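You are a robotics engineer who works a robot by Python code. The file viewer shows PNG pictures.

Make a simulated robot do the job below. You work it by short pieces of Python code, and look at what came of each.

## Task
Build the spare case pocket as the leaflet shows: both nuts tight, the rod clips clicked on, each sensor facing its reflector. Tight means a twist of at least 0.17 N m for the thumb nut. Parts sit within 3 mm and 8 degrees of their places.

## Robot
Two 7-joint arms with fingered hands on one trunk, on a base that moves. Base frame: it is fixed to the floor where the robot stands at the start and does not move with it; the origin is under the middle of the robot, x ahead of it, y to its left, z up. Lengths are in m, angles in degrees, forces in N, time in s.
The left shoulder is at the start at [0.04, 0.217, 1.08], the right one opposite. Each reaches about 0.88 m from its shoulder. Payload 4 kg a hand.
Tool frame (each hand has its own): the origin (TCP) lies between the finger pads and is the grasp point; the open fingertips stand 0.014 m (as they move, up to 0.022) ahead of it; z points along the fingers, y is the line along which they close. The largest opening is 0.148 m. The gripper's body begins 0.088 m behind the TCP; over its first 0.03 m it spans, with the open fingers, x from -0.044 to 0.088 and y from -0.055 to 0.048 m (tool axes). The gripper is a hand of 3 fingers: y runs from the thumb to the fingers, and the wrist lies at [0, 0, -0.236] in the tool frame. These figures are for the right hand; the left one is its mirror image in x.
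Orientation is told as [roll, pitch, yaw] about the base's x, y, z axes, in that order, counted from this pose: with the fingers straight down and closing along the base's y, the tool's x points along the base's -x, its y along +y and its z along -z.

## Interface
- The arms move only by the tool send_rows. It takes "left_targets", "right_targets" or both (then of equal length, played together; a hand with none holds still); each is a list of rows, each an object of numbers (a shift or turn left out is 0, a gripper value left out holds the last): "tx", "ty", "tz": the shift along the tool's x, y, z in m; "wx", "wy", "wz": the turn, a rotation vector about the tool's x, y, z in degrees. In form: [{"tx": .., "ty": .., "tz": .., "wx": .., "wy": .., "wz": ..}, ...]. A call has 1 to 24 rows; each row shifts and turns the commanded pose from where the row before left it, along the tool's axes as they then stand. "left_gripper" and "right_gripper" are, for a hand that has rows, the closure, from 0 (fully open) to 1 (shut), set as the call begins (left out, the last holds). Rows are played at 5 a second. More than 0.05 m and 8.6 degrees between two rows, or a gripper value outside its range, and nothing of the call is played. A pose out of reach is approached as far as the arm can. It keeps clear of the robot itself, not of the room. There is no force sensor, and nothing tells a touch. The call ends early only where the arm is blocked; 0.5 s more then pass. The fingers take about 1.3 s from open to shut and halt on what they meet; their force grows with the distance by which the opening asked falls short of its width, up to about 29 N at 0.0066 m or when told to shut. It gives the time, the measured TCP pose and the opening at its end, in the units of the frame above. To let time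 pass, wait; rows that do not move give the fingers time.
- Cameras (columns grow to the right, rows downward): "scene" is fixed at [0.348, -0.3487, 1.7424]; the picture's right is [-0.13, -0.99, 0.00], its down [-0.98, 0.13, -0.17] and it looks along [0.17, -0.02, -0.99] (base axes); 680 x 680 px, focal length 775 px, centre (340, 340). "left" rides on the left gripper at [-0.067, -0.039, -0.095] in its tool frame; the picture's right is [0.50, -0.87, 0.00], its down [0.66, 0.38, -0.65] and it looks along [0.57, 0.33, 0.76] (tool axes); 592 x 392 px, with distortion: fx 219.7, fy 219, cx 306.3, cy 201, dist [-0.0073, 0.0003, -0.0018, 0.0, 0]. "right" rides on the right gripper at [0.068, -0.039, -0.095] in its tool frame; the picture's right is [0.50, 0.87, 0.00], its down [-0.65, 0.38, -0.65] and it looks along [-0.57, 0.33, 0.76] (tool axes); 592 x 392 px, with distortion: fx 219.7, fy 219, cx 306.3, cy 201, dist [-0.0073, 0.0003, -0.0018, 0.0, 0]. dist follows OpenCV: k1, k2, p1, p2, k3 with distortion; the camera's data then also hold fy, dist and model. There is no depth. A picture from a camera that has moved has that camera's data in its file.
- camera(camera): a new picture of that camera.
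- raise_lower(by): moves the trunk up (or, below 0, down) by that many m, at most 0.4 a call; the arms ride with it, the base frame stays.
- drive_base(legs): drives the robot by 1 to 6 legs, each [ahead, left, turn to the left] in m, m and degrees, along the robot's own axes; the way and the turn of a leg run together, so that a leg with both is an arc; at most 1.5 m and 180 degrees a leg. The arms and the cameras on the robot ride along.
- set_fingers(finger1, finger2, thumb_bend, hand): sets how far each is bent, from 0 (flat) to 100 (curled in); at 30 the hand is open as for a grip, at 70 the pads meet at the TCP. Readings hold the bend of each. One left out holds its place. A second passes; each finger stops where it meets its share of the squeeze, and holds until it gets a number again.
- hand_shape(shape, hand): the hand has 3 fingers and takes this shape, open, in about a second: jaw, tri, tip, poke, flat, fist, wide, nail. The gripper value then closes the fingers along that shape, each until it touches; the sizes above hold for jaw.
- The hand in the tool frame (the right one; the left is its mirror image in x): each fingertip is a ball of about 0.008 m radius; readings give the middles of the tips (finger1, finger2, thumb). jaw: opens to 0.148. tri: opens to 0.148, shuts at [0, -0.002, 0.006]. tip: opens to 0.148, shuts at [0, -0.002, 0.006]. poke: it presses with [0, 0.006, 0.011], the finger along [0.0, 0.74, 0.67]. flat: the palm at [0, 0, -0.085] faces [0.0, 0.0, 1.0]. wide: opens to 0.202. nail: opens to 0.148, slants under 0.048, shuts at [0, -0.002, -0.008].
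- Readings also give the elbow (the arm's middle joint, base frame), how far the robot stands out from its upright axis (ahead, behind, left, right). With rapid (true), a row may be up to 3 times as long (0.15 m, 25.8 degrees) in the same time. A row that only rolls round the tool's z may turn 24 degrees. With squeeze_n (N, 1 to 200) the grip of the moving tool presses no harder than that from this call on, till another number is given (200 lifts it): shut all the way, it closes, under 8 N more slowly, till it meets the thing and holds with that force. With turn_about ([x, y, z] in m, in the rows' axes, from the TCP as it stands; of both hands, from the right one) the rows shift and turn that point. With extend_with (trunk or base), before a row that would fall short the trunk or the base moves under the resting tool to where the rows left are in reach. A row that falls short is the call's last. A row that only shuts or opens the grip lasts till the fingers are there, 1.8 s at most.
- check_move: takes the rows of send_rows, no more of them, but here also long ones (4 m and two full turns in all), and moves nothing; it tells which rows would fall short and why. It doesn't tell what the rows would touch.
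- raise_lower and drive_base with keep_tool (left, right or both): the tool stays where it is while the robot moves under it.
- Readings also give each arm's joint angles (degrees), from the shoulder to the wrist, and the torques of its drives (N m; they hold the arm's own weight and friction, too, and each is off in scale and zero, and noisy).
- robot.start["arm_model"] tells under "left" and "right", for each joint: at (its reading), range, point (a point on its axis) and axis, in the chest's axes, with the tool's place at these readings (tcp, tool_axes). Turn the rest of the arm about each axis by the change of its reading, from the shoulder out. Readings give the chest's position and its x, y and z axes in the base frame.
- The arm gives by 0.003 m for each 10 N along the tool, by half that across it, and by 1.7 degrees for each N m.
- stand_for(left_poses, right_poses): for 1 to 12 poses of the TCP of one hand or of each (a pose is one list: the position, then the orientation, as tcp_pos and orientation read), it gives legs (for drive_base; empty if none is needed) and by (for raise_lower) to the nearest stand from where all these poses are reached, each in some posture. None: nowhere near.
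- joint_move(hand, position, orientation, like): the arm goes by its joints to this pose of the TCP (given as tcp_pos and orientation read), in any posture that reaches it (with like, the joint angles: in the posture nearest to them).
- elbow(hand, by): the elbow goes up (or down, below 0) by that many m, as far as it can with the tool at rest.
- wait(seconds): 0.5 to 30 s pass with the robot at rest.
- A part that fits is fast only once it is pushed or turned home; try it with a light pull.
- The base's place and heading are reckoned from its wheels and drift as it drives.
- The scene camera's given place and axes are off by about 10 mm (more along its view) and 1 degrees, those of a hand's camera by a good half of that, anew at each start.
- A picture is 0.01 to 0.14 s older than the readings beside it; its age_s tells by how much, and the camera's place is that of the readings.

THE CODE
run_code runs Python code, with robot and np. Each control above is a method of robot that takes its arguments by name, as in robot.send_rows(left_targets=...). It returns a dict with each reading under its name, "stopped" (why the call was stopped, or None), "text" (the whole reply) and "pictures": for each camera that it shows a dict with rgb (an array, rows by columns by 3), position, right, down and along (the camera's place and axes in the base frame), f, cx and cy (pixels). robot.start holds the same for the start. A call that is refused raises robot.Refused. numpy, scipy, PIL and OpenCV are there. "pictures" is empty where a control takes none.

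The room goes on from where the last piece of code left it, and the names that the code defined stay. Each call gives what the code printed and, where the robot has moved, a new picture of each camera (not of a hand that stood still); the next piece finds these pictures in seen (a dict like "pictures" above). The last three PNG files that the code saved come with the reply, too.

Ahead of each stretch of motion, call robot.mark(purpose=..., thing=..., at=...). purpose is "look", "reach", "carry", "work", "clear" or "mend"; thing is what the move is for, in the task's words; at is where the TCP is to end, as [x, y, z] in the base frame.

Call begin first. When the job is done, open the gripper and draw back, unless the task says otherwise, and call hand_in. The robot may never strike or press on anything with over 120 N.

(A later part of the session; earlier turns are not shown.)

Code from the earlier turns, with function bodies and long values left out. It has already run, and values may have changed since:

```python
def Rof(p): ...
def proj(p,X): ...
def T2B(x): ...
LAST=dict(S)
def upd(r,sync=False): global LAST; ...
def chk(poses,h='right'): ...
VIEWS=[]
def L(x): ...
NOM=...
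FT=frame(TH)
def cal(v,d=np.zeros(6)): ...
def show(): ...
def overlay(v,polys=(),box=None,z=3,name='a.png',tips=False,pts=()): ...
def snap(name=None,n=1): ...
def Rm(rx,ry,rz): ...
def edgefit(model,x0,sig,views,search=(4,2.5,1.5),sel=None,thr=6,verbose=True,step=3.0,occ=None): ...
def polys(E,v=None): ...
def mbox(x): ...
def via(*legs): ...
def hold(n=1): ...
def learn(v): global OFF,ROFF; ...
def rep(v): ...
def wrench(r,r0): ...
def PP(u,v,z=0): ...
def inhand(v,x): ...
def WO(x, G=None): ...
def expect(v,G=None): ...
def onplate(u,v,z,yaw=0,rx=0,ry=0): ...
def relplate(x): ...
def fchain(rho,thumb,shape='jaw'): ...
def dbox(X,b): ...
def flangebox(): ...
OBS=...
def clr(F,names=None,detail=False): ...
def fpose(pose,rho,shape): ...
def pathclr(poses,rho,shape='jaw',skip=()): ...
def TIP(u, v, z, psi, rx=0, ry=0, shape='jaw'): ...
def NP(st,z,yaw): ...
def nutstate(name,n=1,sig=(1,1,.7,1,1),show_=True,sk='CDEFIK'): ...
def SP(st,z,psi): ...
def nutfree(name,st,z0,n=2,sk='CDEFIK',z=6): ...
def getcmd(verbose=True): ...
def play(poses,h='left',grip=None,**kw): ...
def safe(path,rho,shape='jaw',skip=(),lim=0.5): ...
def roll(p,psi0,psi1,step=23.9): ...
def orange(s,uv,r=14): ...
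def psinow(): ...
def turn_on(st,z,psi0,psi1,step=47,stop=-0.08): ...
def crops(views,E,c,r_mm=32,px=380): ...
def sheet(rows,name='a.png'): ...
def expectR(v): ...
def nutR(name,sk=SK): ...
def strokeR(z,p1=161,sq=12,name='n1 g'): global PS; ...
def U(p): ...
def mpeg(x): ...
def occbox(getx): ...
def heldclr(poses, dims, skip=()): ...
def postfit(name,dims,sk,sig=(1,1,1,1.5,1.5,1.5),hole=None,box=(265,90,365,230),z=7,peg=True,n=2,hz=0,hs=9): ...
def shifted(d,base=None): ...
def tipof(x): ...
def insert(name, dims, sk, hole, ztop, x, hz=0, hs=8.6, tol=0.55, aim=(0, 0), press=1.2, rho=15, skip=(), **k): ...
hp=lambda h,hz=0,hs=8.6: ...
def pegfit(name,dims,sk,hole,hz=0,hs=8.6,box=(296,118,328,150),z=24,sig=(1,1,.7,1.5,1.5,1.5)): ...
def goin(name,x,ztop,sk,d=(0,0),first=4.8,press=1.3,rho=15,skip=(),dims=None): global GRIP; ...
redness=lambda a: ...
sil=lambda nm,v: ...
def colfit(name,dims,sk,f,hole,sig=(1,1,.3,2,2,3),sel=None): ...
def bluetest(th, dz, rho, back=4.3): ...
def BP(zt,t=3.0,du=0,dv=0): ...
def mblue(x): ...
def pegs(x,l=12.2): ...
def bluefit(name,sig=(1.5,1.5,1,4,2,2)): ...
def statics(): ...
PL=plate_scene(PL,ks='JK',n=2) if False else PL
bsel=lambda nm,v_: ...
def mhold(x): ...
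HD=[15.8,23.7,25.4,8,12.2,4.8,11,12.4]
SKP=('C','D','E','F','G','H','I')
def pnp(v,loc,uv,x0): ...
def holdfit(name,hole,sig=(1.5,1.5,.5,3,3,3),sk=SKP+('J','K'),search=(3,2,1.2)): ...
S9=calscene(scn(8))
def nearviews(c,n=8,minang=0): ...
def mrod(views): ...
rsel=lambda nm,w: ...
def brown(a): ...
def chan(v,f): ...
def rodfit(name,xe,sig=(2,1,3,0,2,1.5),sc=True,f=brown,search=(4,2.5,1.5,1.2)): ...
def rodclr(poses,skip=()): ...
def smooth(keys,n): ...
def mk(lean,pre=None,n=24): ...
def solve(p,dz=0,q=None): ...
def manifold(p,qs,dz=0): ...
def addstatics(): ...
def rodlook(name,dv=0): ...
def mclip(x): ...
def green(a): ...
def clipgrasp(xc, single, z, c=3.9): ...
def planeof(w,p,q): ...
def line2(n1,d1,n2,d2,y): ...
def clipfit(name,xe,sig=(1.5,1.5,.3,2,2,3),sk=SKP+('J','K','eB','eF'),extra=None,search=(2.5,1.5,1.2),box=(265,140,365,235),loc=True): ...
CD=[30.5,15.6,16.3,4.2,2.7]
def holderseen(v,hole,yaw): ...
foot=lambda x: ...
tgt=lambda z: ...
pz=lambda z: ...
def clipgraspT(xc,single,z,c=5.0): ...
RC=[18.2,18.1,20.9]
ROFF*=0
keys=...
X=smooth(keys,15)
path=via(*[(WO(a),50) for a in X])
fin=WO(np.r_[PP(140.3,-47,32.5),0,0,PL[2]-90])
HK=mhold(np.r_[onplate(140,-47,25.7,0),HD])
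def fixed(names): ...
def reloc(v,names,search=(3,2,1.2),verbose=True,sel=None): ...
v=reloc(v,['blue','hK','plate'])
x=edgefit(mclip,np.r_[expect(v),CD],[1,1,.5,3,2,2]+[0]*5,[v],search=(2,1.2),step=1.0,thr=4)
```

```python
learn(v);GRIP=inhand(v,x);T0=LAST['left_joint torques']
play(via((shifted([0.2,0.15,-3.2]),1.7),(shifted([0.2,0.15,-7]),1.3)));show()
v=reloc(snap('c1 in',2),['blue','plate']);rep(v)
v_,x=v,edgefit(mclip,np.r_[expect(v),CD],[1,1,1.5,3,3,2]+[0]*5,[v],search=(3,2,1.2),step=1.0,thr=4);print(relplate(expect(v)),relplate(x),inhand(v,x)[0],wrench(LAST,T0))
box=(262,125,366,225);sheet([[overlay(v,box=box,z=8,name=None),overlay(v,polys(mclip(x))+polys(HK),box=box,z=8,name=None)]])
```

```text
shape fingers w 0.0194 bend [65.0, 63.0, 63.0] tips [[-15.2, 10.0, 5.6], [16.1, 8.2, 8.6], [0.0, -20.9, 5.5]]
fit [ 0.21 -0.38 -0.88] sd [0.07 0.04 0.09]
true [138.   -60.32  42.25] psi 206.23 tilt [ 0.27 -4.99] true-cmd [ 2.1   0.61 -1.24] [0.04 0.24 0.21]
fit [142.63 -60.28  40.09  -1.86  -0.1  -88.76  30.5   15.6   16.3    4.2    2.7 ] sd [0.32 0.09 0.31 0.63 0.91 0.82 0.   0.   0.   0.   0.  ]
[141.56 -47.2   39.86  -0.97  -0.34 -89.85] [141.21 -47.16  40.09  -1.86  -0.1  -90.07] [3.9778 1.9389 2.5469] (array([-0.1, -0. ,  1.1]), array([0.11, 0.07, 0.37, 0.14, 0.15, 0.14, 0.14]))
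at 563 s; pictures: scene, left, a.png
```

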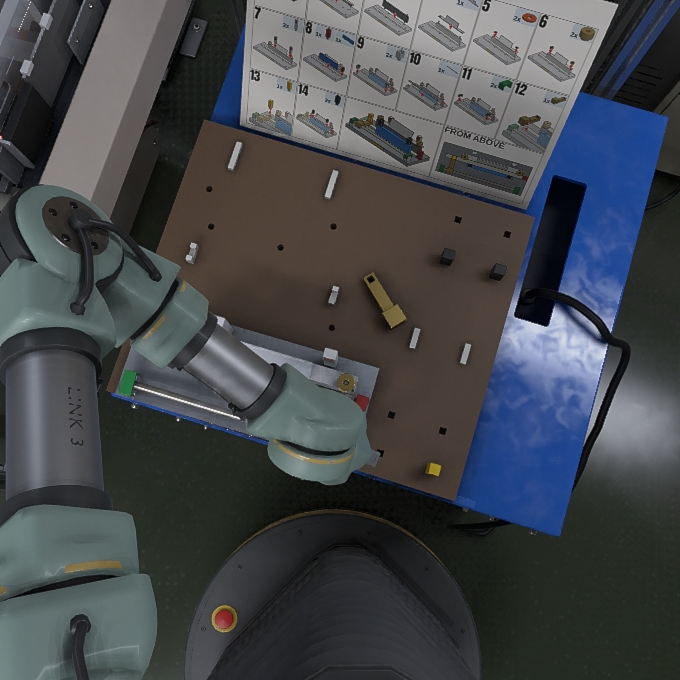

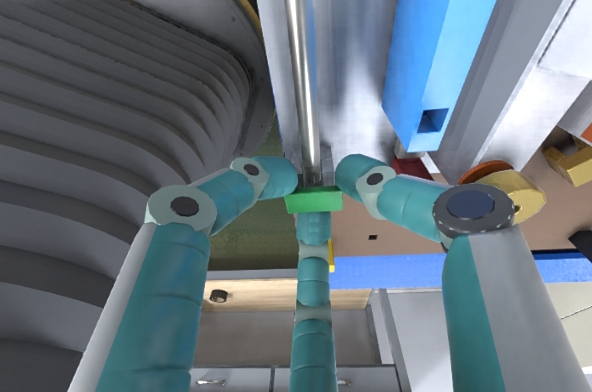

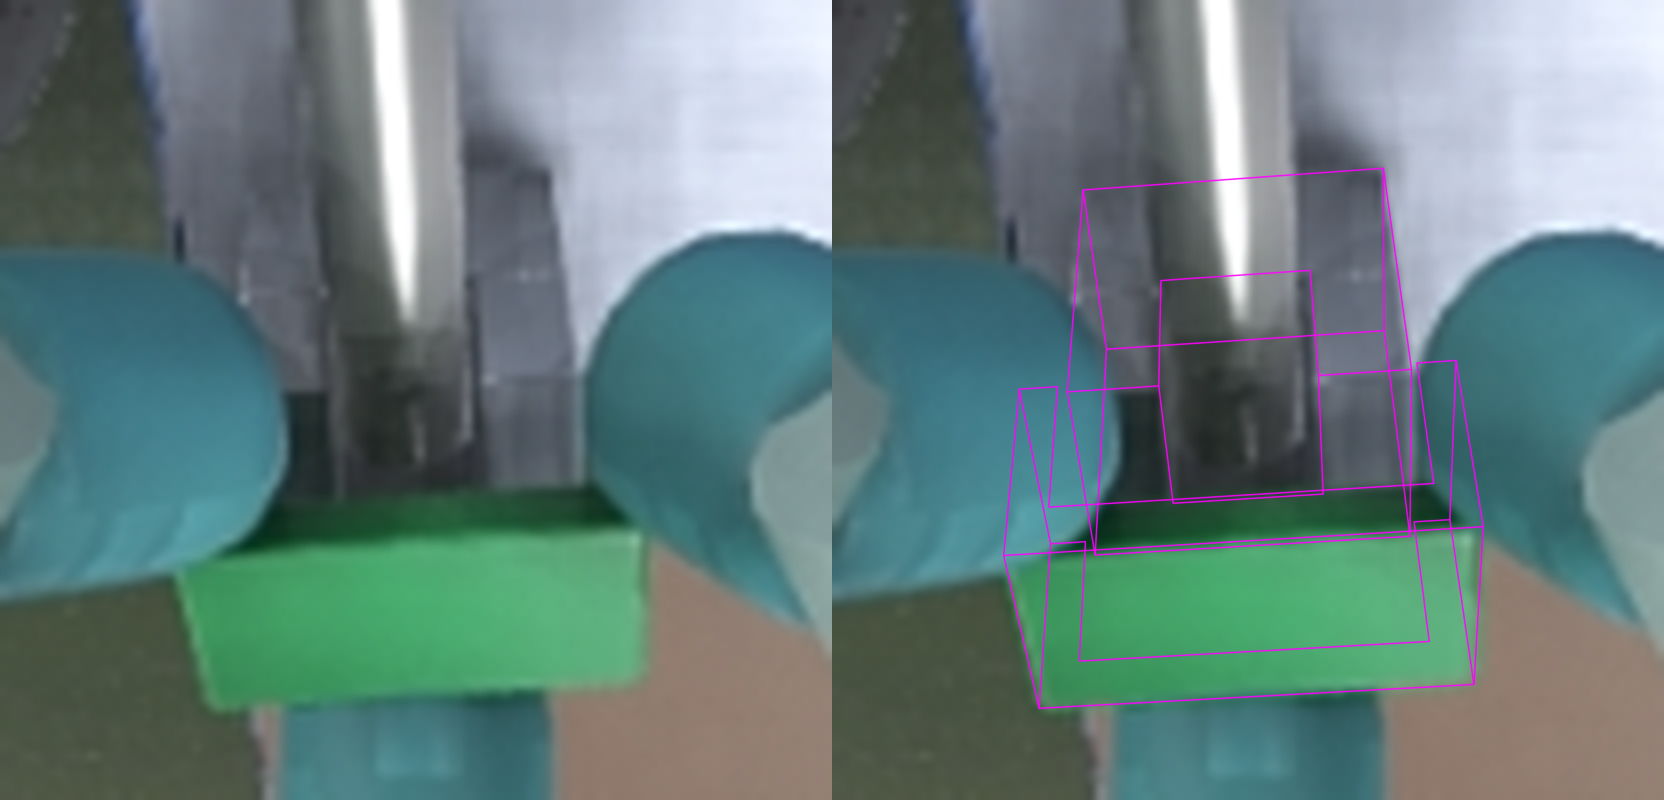

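```python
GRIP=inhand(v,x)
play(safe(via((shifted([-0.6,0,-9.0]),1.8)),RC,skip=('hK',)));show()
v=reloc(snap('c1 seat',2),['blue','plate']);rep(v)
x=edgefit(mclip,np.r_[expect(v),CD],[1,1,1.5,3,3,2]+[0]*5,[v],search=(3,2,1.2),step=1.0,thr=4);print(relplate(expect(v)),relplate(x),inhand(v,x)[0],wrench(LAST,T0))
sheet([[overlay(v,box=box,z=8,name=None),overlay(v,polys(mclip(x))+polys(HK),box=box,z=8,name=None)]])
```

```text
clear {'dark': 22.2, 'guide': 19.7, 'plate': 17.8, 'nutR': 6.2, 'redI': 23.9, 'blueP': 2.7, 'rodP': 2.2} rows 6 ['every row is in reach']
shape fingers w 0.0186 bend [65.0, 63.0, 63.0] tips [[-15.2, 10.0, 5.6], [16.6, 7.4, 8.8], [0.0, -20.9, 5.5]]
fit [ 1.17  0.91 -1.01] sd [0.13 0.05 0.17]
true [134.42 -60.18  35.77] psi 206.19 tilt [ 0.24 -4.98] true-cmd [-0.87  0.75  1.28] [0.01 0.25 0.16]
fit [140.17 -60.4   33.38  -1.02   0.69 -87.76  30.5   15.6   16.3    4.2    2.7 ] sd [0.29 0.07 0.28 0.59 0.88 0.8  0.   0.   0.   0.   0.  ]
[137.63 -46.95  33.61  -1.87  -0.12 -90.12] [138.74 -47.22  33.38  -1.02   0.69 -89.07] [4.8446 2.6464 2.8776] (array([-2.6,  0.4, -0.1]), array([-0.84,  1.46, -0.24, -0.75,  0.38,  0.26,  0.07]))
at 565 s; pictures: scene, left, a.png
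```

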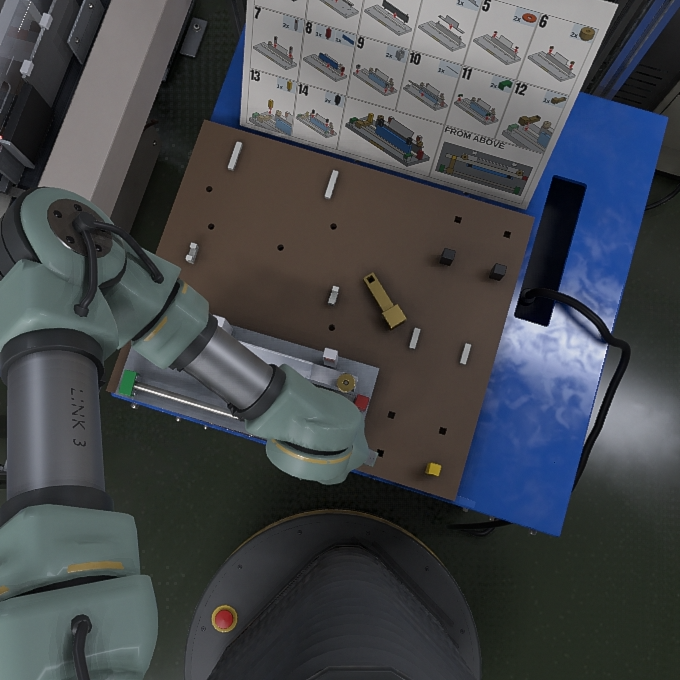

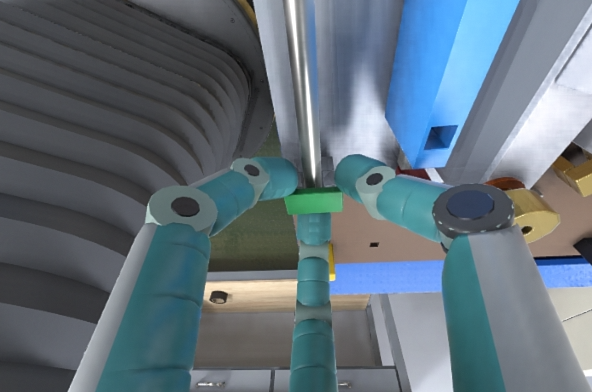

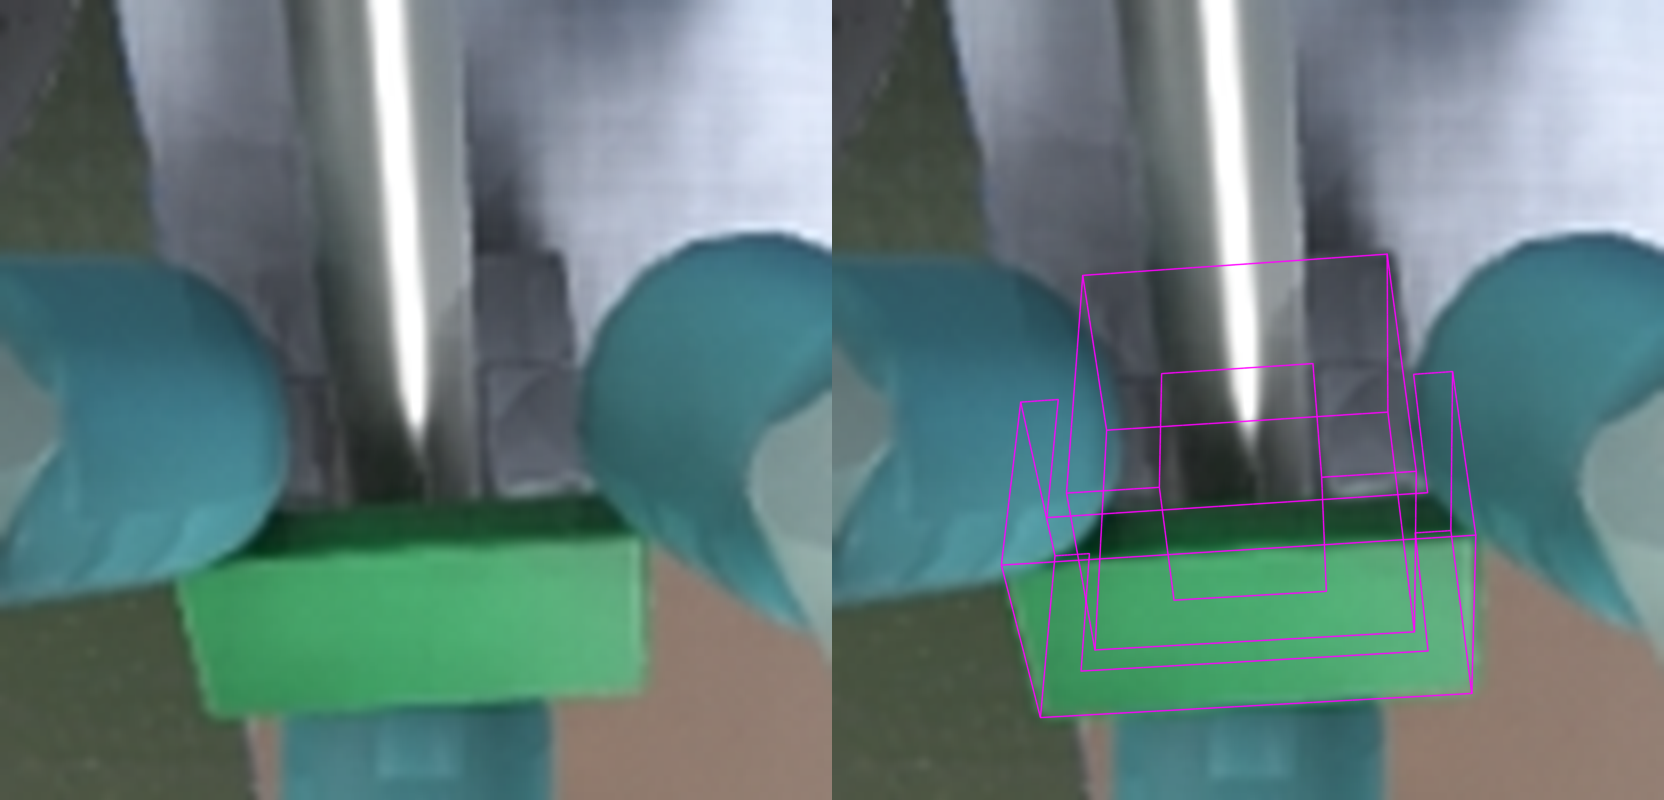

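```python
OFF=np.array([1.2,0.7,-1.2]);ROFF*=0
robot.mark(purpose='clear',thing='right rod clip',at=L(TIP(*PP(138.5,-47,47),211.3)[0]))
play([shifted([0,0,0.8]),shifted([0,0,1.8]),shifted([0,0,3])],grip=0.785,squeeze_n=20);show()
play(via((shifted([0,0,7]),4),(TIP(*PP(138.5,-47,47),211.3),6,4)))
v=reloc(snap('c1 free',2),['blue','plate']);rep(v)
xs=edgefit(mclip,np.r_[onplate(140,-47,30.3,-90),CD],[2,1,1.5,3,2,2]+[0]*5,[v],search=(3,2,1.0),step=1.0,thr=4);print(relplate(xs))
xh=edgefit(mhold,np.r_[onplate(140,-47,25.7,0),HD],[.7,.7,0.1,1,1,2]+[0]*8,[v],search=(2,1.0),step=1.0,thr=4,verbose=0,sel=lambda nm,w:'z+' not in nm and nm!='fl');print('holder',relplate(xh))
CK=mclip(np.r_[onplate(140,-47,29.9,90),CD])
c=PP(140,-47,20);sheet([crops([v],None,c,22,800)+crops([v],CK+HK,c,22,800)])
```

```text
shape jaw w 0.0316 bend [61.0, 61.0, 61.0] tips [[-20.7, 11.5, 6.1], [20.8, 12.2, 5.8], [0.7, -23.9, 5.5]]
fit [-0.01  0.06  0.18] sd [0.06 0.05 0.12]
true [140.05 -61.14  51.21] psi 211.43 tilt [-0.19  0.05] true-cmd [ 1.33 -0.25 -2.59] [-0.19  0.05  0.13]
fit [142.6  -60.06  29.77  -0.65  -0.72 -91.12  30.5   15.6   16.3    4.2    2.7 ] sd [0.31 0.1  0.48 0.5  0.68 0.54 0.   0.   0.   0.   0.  ]
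[141.18 -46.94  29.77  -0.65  -0.72 -92.42]
holder [139.75 -47.06  25.72  -0.13  -0.26   0.4 ]
at 568 s; pictures: scene, left, a.png
```

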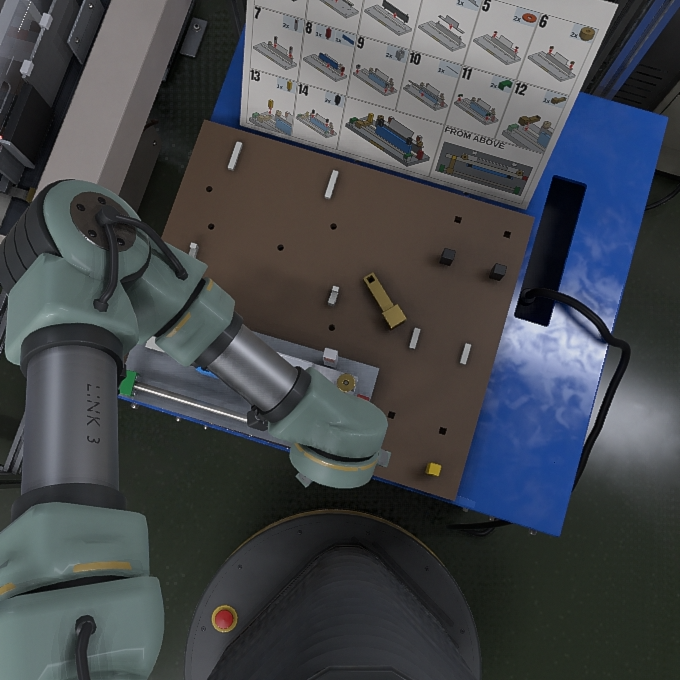

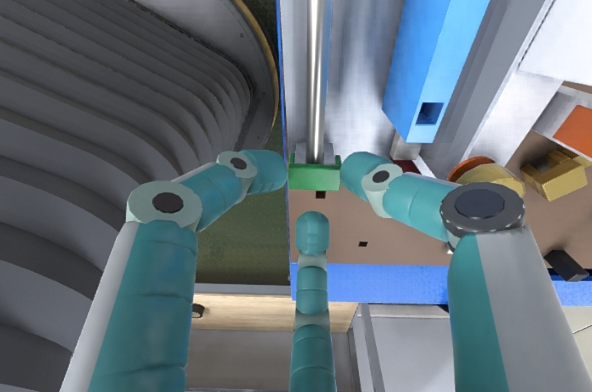

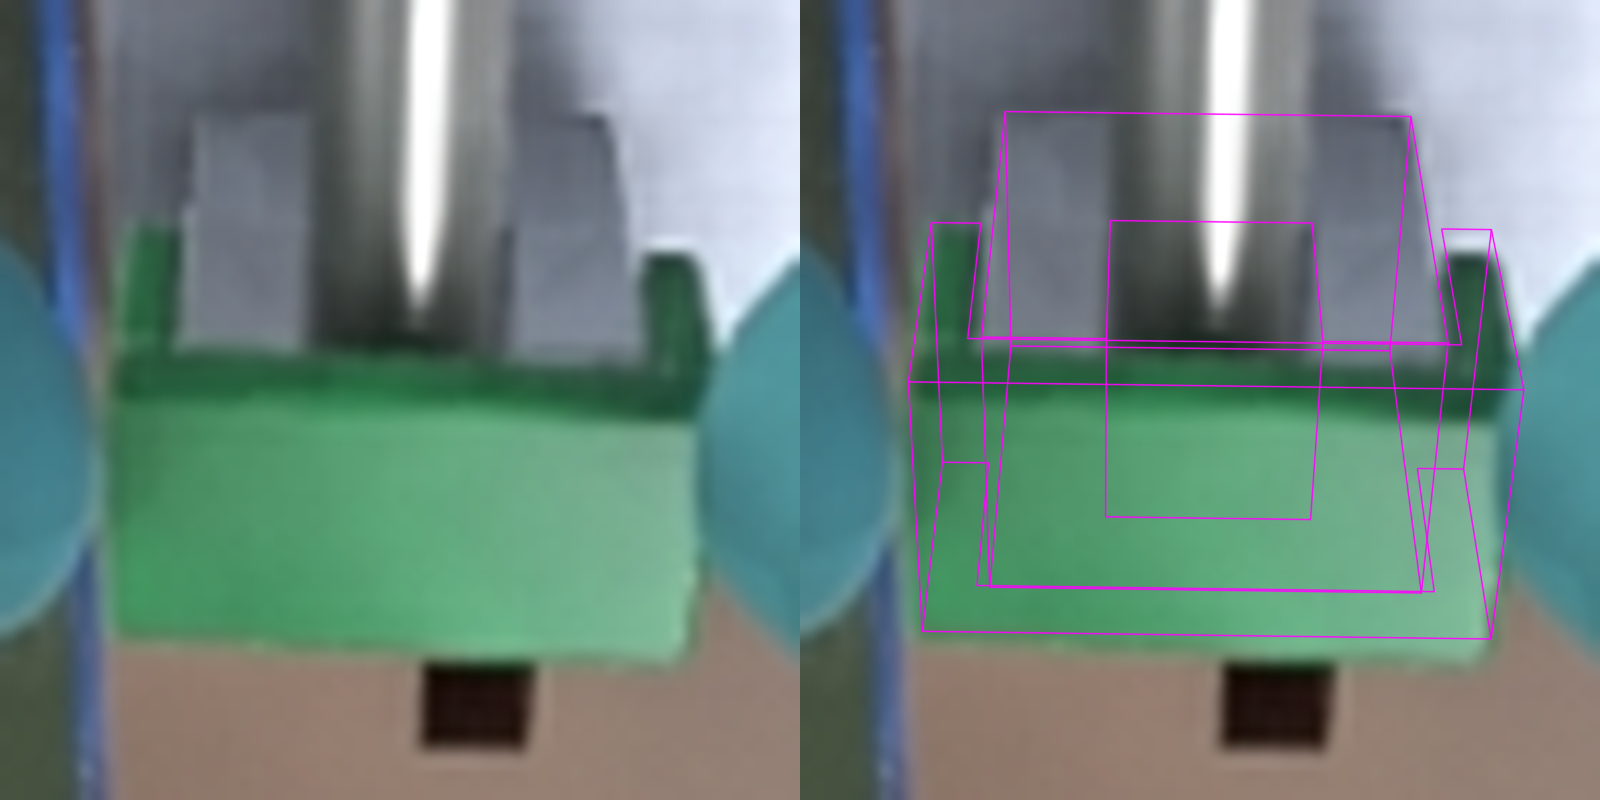

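```python
OFF=np.array([1.2,0.3,-1.6]);OBS['cK']=np.r_[onplate(140.5,-47,29.9,90),CD[:3]]
pz=lambda z:TIP(*PP(139.6,-47,z),211.3)
robot.mark(purpose='work',thing='right rod clip',at=L(pz(39.3)[0]))
play(via((pz(44),1.5)),grip=1.0,squeeze_n=20)
play(via((pz(41),3)));T0=LAST['left_joint torques']
play(safe(via((pz(30.3),2.2)),6,skip=('cK','hK','rodP')));show();print(wrench(LAST,T0))
v=reloc(snap('c1 top',2),['blue','plate']);rep(v)
sheet([[overlay(v,polys(HK)+polys(CK),box=(250,110,380,240),z=6,name=None),overlay(v,box=(250,110,380,240),z=6,name=None)]])
gp=TIP(*PP(153,-47,23.5),211.3);print({k:a for k,a in clr(fpose(gp,30,'jaw'),None,True).items() if min(a)<15})
```

```text
clear {'plate': 22.2, 'nutR': 16.4, 'blueP': 16.5} rows 5 ['every row is in reach']
shape jaw w 0.0 bend [71.0, 71.0, 70.0] tips [[-4.1, 2.9, 5.7], [5.2, 3.5, 5.4], [-0.2, -5.5, 5.3]]
(array([  5. ,   0.5, -19.7]), array([-3.1 , -2.9 , -1.96, -2.58, -0.77, -0.46, -0.03]))
fit [-0.03  0.08  0.75] sd [0.07 0.04 0.09]
true [141.42 -60.74  44.94] psi 211.62 tilt [-0.18  0.12] true-cmd [ 1.6  -0.29  7.44] [-0.18  0.12  0.32]
{'nutR': [84.6, 74.8, 3.2], 'redI': [70.4, 50.1, 11.5], 'blueP': [63.2, 75.0, 12.0], 'hK': [6.1, 27.1, 6.1], 'rodP': [13.0, 33.0, 13.0], 'cK': [2.7, 26.7, 2.7]}
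at 571 s; pictures: scene, left, a.png
```

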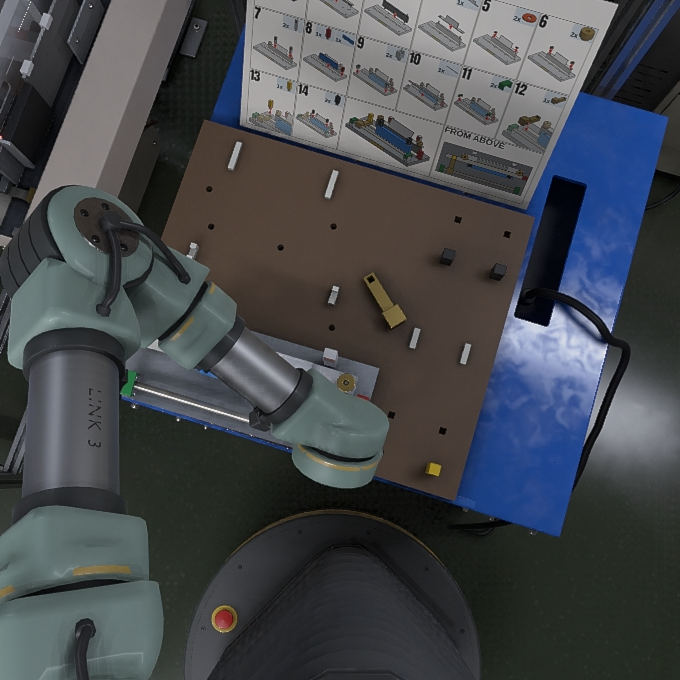

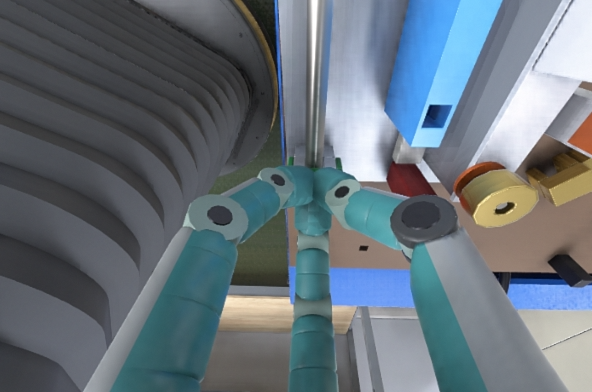

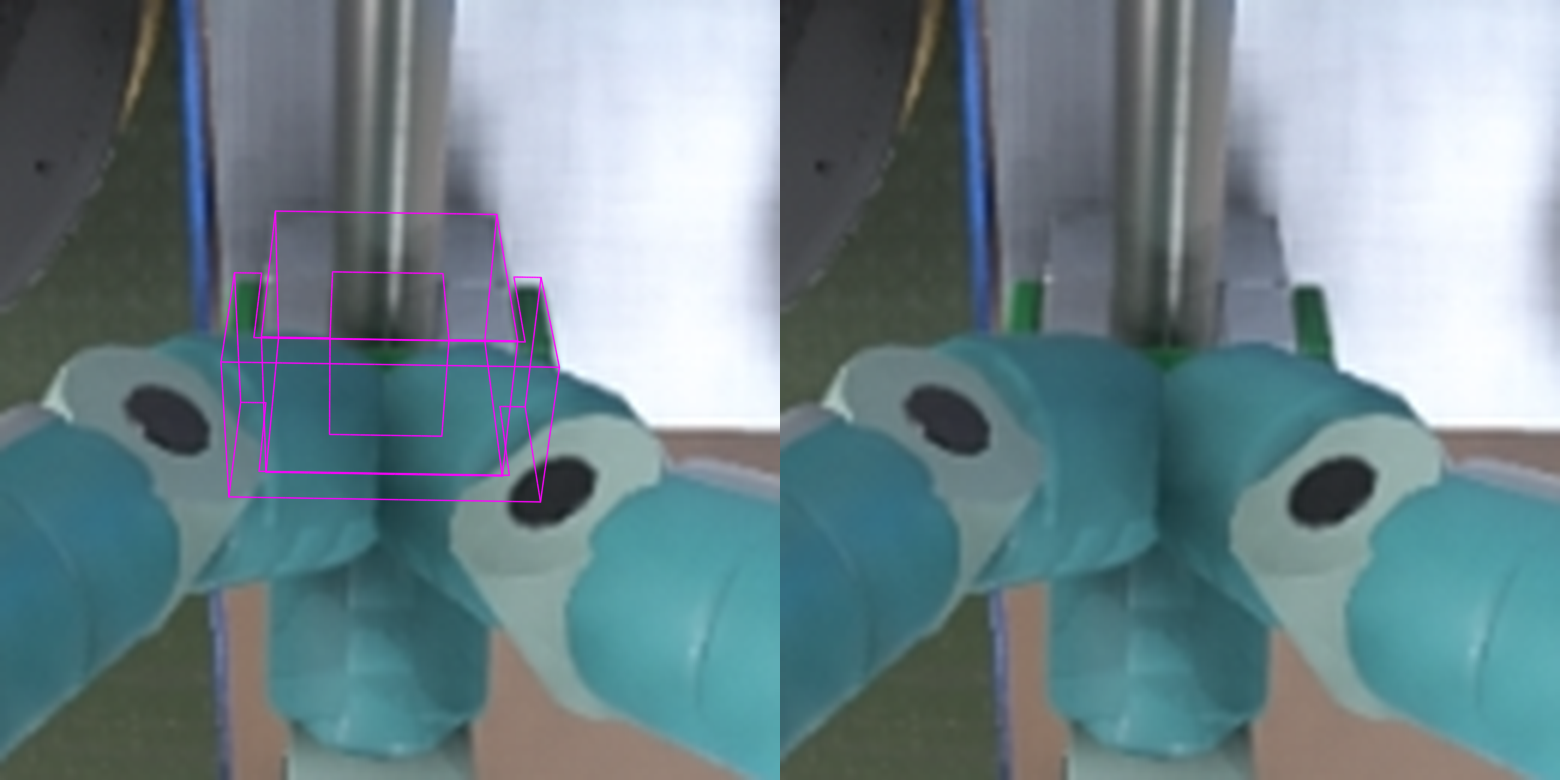

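```python
robot.mark(purpose='work',thing='right rod clip',at=L(gp[0]))
play(via((pz(44),5)))
path=via((TIP(*PP(147,-47,45),211.3),4),(TIP(*PP(153,-47,40),211.3),5),(gp,6));print(pathclr(path,29))
play(path,grip=0.71,squeeze_n=14);show()
upd(robot.set_fingers(finger1=63,thumb_bend=62.3,hand='left'));show()
va=reloc(snap('c1 pinch',2),['blue','plate']);rep(va);T0=LAST['left_joint torques']
play(via((shifted([0,0,4]),1.4)));show()
vb_=reloc(snap('c1 pull',2),['blue','plate']);rep(vb_);print(wrench(LAST,T0))
box=(262,115,366,215)
sheet([[overlay(va,box=box,z=8,name=None),overlay(vb_,box=box,z=8,name=None)],[overlay(va,polys(HK),box=box,z=8,name=None),overlay(vb_,polys(HK),box=box,z=8,name=None)]])
```

```text
{'dark': 19.1, 'guide': 16.9, 'plate': 15.6, 'strip': 22.8, 'nutR': 3.6, 'redI': 11.8, 'blueP': 12.4, 'hK': 5.3, 'rodP': 12.1, 'cK': 1.9}
shape jaw w 0.0425 bend [59.0, 58.0, 59.0] tips [[-24.1, 14.6, 6.5], [26.0, 14.8, 6.2], [0.0, -28.5, 6.5]]
shape fingers w 0.0273 bend [61.0, 58.0, 61.0] tips [[-20.9, 13.4, 7.2], [26.0, 14.8, 6.2], [0.7, -23.2, 5.9]]
fit [0.56 0.27 0.01] sd [0.03 0.04 0.06]
true [154.45 -59.18  29.46] psi 211.47 tilt [-0.22  0.14] true-cmd [ 1.23  0.97 -1.24] [-0.22  0.14  0.17]
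shape fingers w 0.0273 bend [61.0, 58.0, 61.0] tips [[-20.3, 13.6, 7.0], [26.0, 14.8, 6.2], [-0.7, -23.1, 4.2]]
fit [-0.04 -1.31  0.37] sd [0.03 0.04 0.06]
true [154.23 -59.13  33.16] psi 211.49 tilt [-0.33  0.02] true-cmd [ 1.01  1.02 -1.54] [-0.33  0.02  0.19]
(array([-4.5,  0.9, 10.4]), array([ 1.44,  2.83,  1.01,  0.78,  0.15,  0.32, -0.03]))
at 577 s; pictures: scene, left, a.png
```

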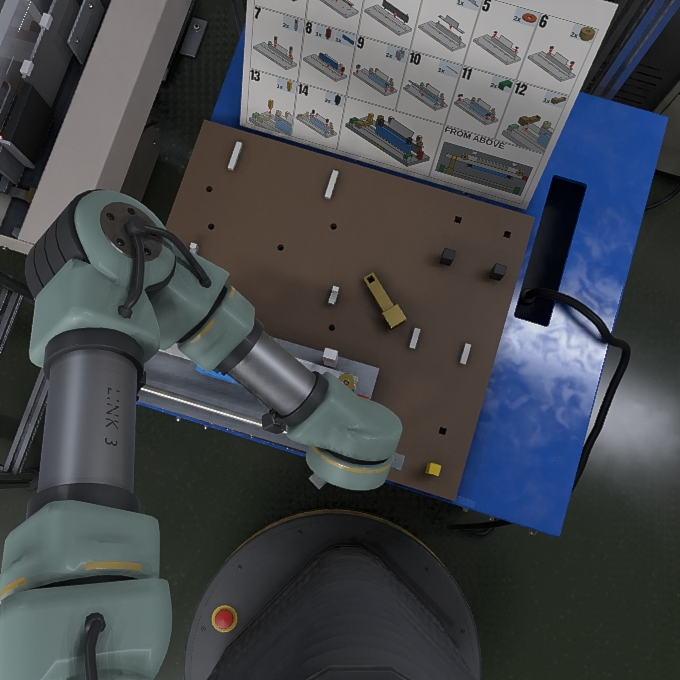

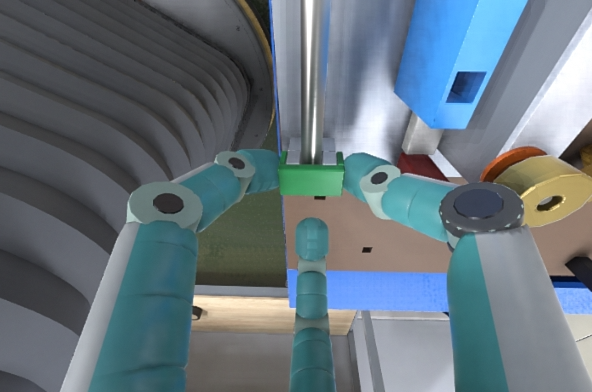

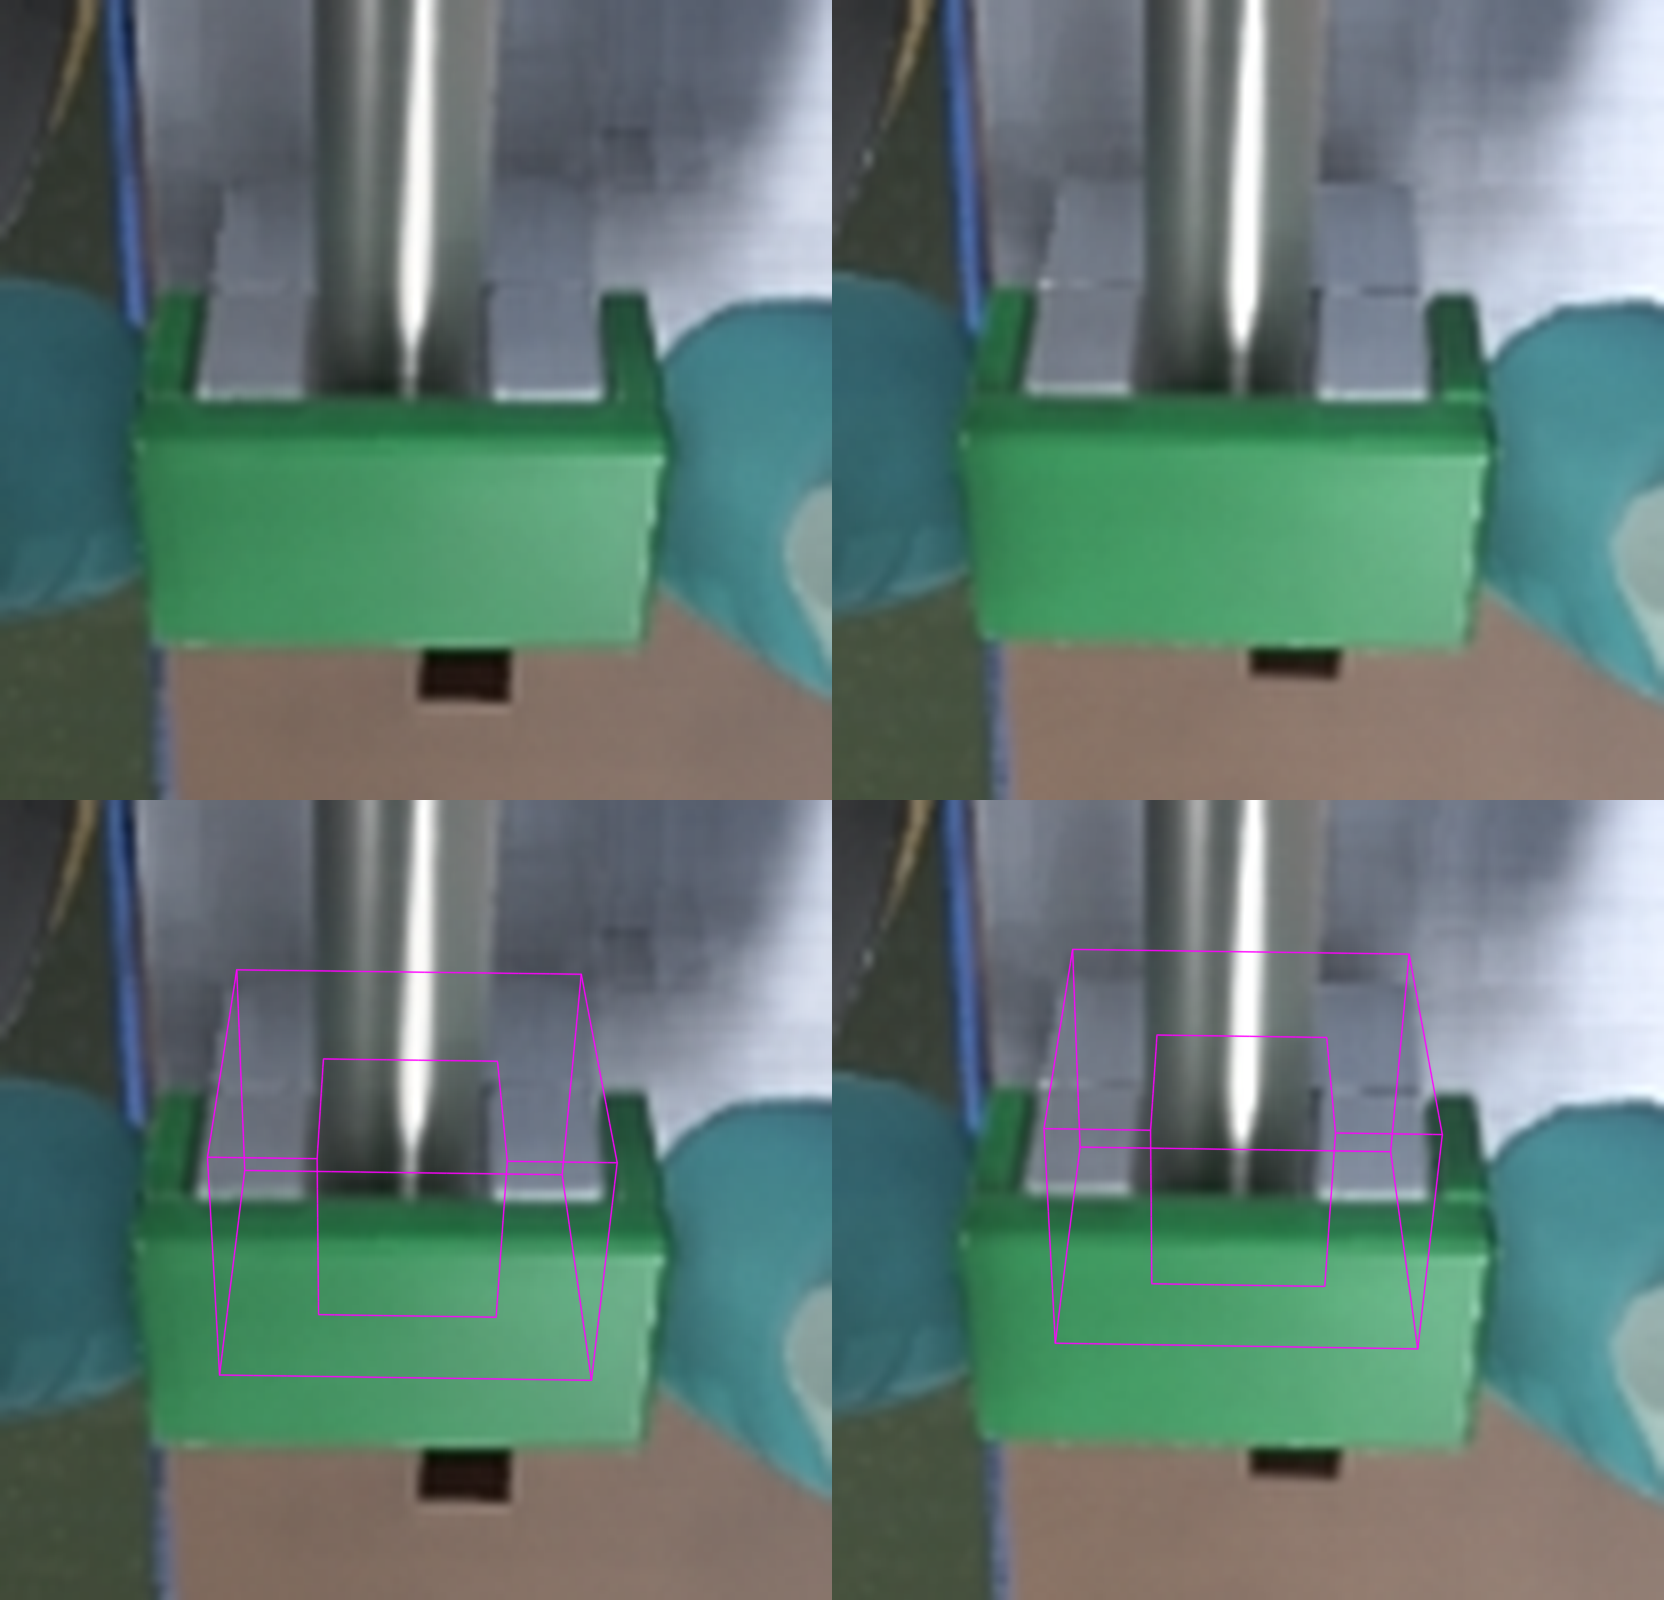

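```python
play(via((shifted([-1.5,0.3,-7]),1.8)));print(wrench(LAST,T0)[0])
robot.mark(purpose='clear',thing='right rod clip',at=L(shifted([0,0,26])[0]))
play(hold(2),grip=0.72,squeeze_n=20);show()
play(safe(via((shifted([1,-0.3,26]),10)),28.7))
v=reloc(snap('c1 left',2),['blue','plate']);rep(v)
xs=edgefit(mclip,np.r_[onplate(140,-47,29.9,-90),CD],[1,1,1,2,2,2]+[0]*5,[v],search=(2,1.0),step=1.0,thr=4);print(relplate(xs))
xh=edgefit(mhold,np.r_[onplate(140,-47,25.7,0),HD],[.5,.7,1,1,1,2]+[0]*8,[v],search=(2,1.0),step=1.0,thr=4,verbose=0,sel=lambda nm,w:'z+' not in nm and nm!='fl');print('holder',relplate(xh))
c=PP(140,-47,20);sheet([crops([v],None,c,22,700)+crops([v],CK+HK,c,22,700)])
VN={w['name']:w for w in VIEWS if w.get('name')}
ks=['red home','red over','n1 done','n1 s1','blue in','h2 grip','pre rod','rod up2','rod rel','pre c1','n2 up','pre n2','red left','c1 up','pre n1']
sheet([crops([VN[k] for k in ks[i:i+5]],None,(140,141,-5),50,340) for i in(0,5,10)],'b.png')
```

```text
[-3.1  0.4  2.6]
shape jaw w 0.0424 bend [59.0, 59.0, 59.0] tips [[-25.3, 15.6, 6.5], [24.9, 15.2, 6.9], [0.1, -27.7, 4.9]]
clear {'dark': 18.9, 'guide': 16.8, 'plate': 15.5, 'strip': 22.7, 'nutR': 3.4, 'redI': 12.3, 'blueP': 11.2, 'hK': 4.7, 'rodP': 11.6, 'cK': 1.3} rows 3 ['every row is in reach']
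fit [ 0.16 -0.44  0.67] sd [0.04 0.04 0.08]
true [153.11 -58.9   52.11] psi 211.52 tilt [-0.21  0.13] true-cmd [ 0.39  1.25 -1.59] [-0.21  0.13  0.22]
fit [142.4  -59.9   29.21   0.25  -0.1  -88.34  30.5   15.6   16.3    4.2    2.7 ] sd [0.24 0.11 0.46 0.49 0.63 0.43 0.   0.   0.   0.   0.  ]
[140.99 -46.77  29.21   0.25  -0.1  -89.64]
holder [139.87 -47.12  26.     0.29  -0.09   0.97]
at 580 s; pictures: scene, left, a.png, b.png
```

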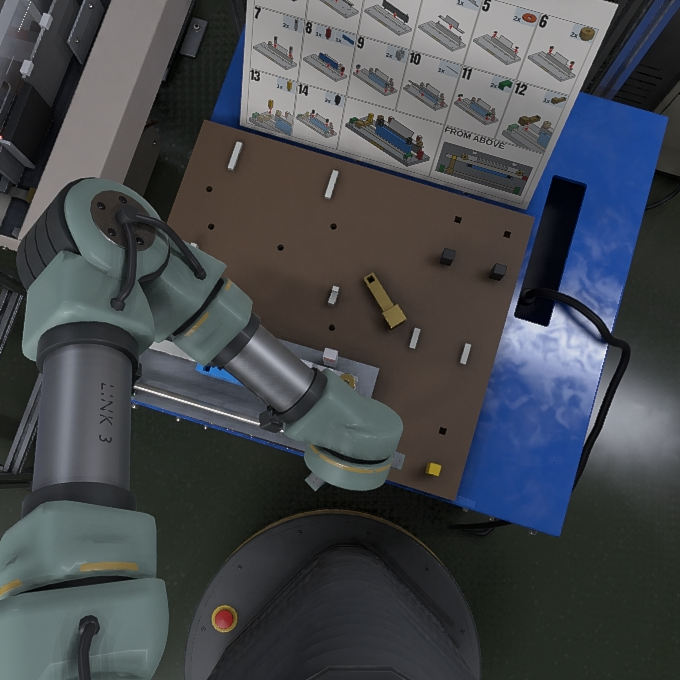

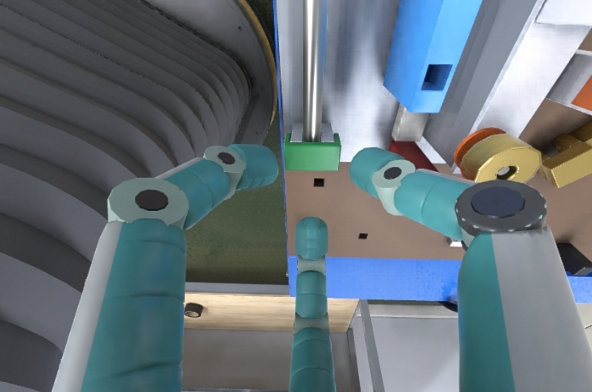

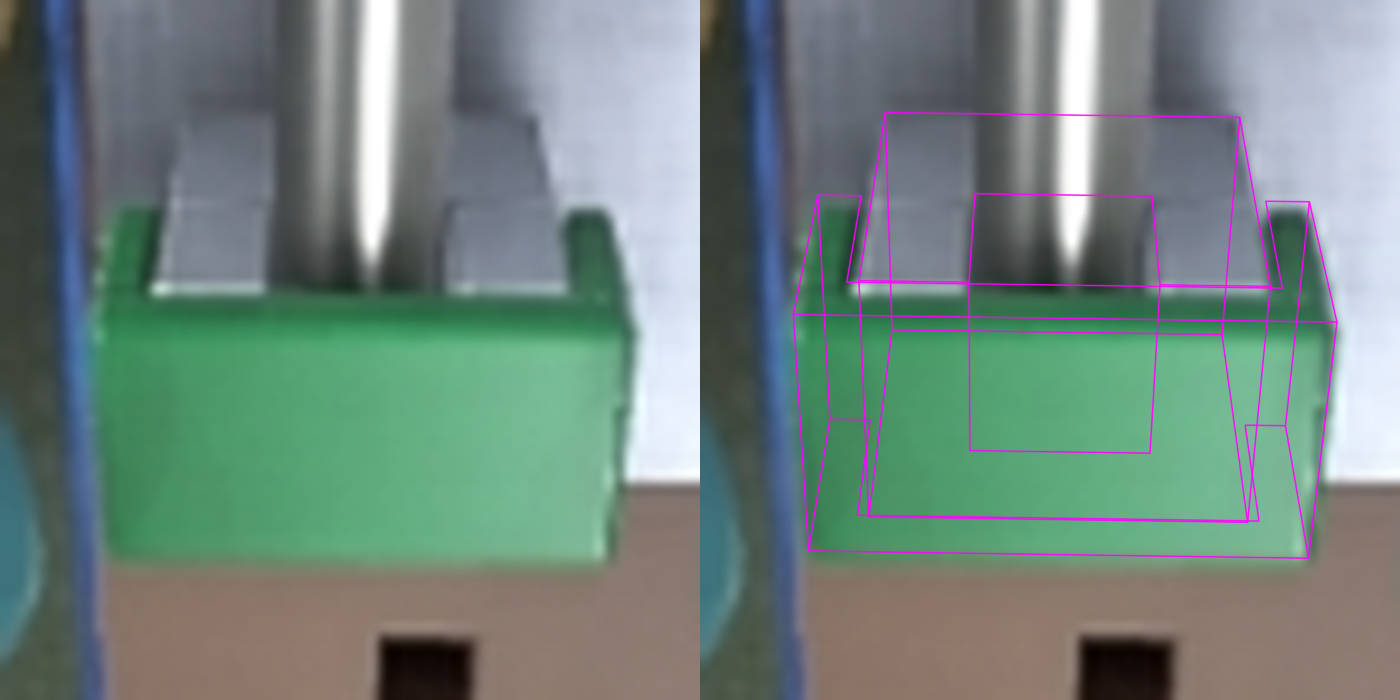

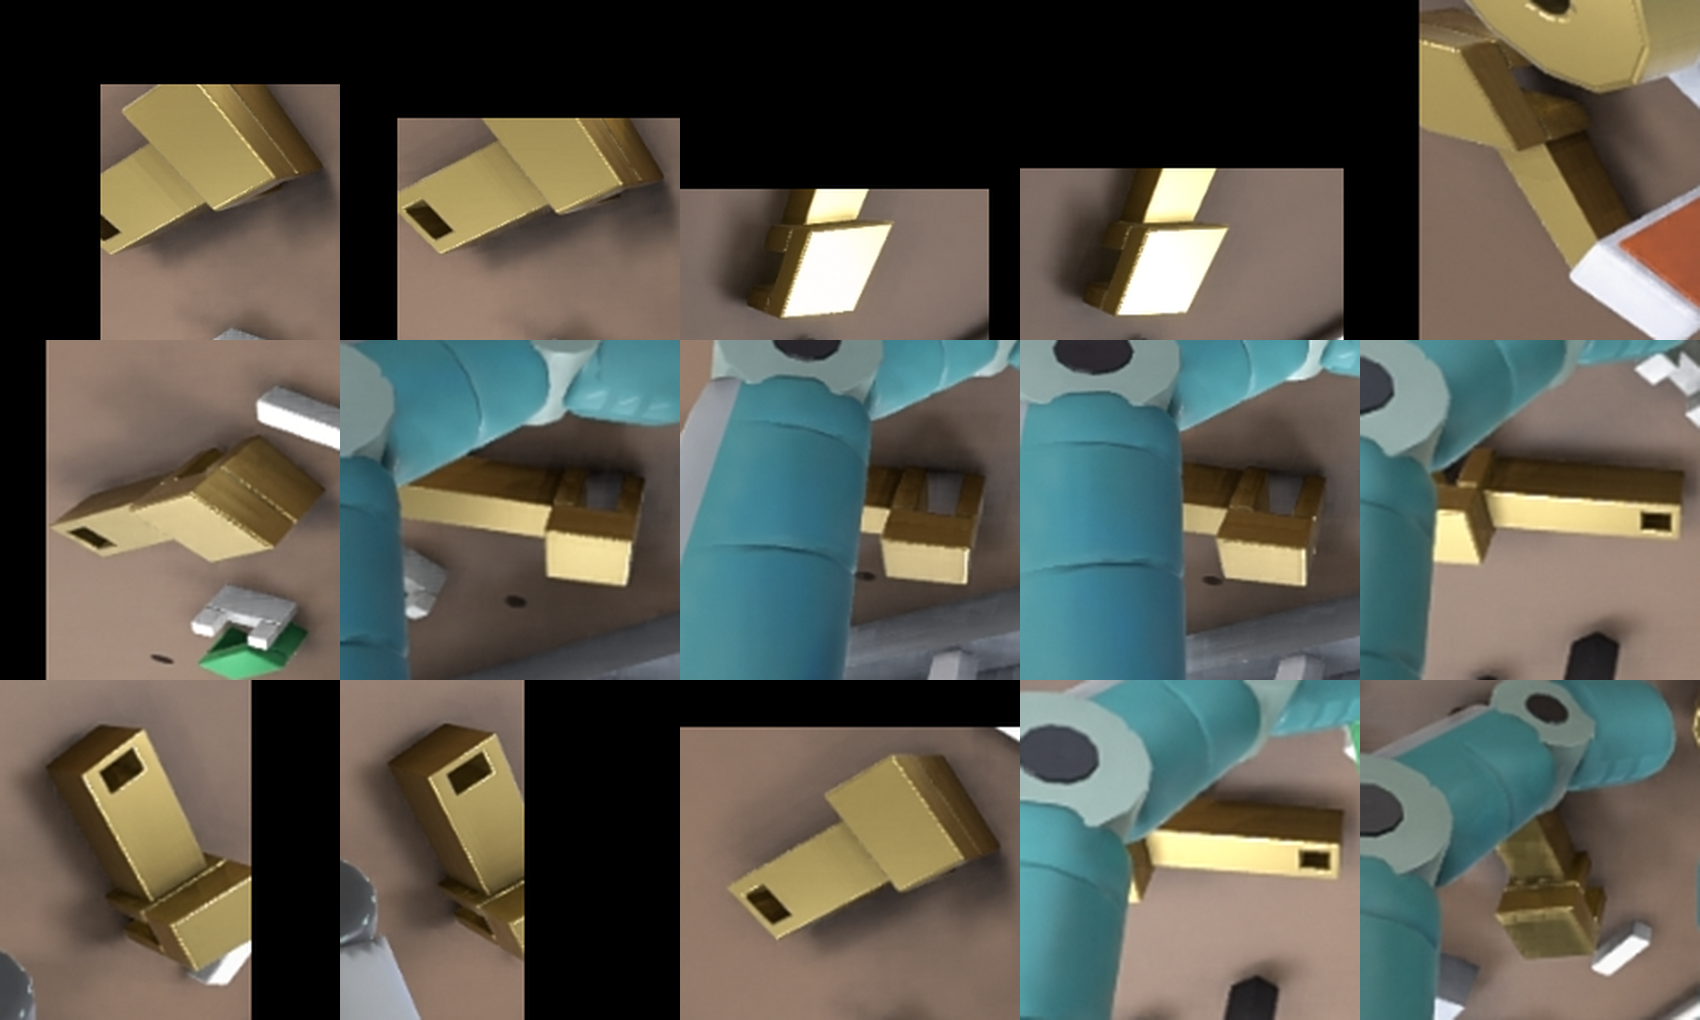

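```python
def mpush(x):
    # block top centre u,v,z,rx,ry,yaw (local +x along the arm) | 6 Lb,7 Wb,8 Hb | 9 slot width,10 slot top depth | 11 arm end,12 arm width,13 arm top depth,14 arm bottom depth | 15 hole x,16 hole size
    R=Rm(*x[3:6]);o=np.array(x[:3]);a,b,H,s,t,ae,aw,at,ab,hx,hs=x[6]/2,x[7]/2,x[8],x[9]/2,x[10],x[11],x[12]/2,x[13],x[14],x[15],x[16]/2
    P=lambda *q:o+R@np.array(q,float);U_,V_,Z=R.T;E=[]
    for k in(-1,1):
        E+=[(P(-a,k*b,0),P(a,k*b,0),Z,k*V_,'bt'),(P(k*a,-b,0),P(k*a,b,0),Z,k*U_,'bt'),(P(-s,k*b,-t),P(s,k*b,-t),k*V_,k*V_,'st')]
        for r in(-1,1):
            E+=[(P(k*a,r*b,0),P(k*a,r*b,-H),k*U_,r*V_,'bv'),(P(k*s,r*b,-t),P(k*s,r*b,-H),r*V_,r*V_,'sv'),(P(k*a,r*b,-H),P(k*s,r*b,-H),r*V_,r*V_,'bb')]
        E+=[(P(a+4,k*aw,-at),P(ae,k*aw,-at),Z,k*V_,'at'),(P(a+4,k*aw,-ab),P(ae,k*aw,-ab),k*V_,k*V_,'ab'),(P(ae,k*aw,-at),P(ae,k*aw,-ab),U_,k*V_,'av')]
        E+=[(P(hx+k*hs,-hs,-at),P(hx+k*hs,hs,-at),Z,Z,'h'),(P(hx-hs,k*hs,-at),P(hx+hs,k*hs,-at),Z,Z,'h')]
    E+=[(P(-a,-b,-H),P(-a,b,-H),-U_,-U_,'bb'),(P(ae,-aw,-at),P(ae,aw,-at),Z,U_,'at'),(P(ae,-aw,-ab),P(ae,aw,-ab),U_,U_,'ab')]
    return E
pv=[VN[k] for k in('red left','h2 grip','pre rod','pre c1','n2 up','c1 up','red over','n1 done','rod rel')]+[S9]
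sheet([crops(pv[i:i+3],None,(140,141,-5),46,560) for i in(0,3)])
for w in pv[:6]:
    X=T2B(np.array((140,141,-5))/1e3);uv=proj(w,X);d=(Rof(w)@(X-w['position']))[2];r=int(max(10,46/1e3*w['f']/d));print(w['name'],int(uv[0])-r,int(uv[1])-r,560/(2*r))
```

```text
red left 36 -15 4.0
h2 grip -14 158 4.117647058823529
pre rod 150 184 4.666666666666667
pre c1 173 190 5.0
n2 up 490 81 4.17910447761194
c1 up 176 185 5.185185185185185
at 580 s; pictures: a.png
```

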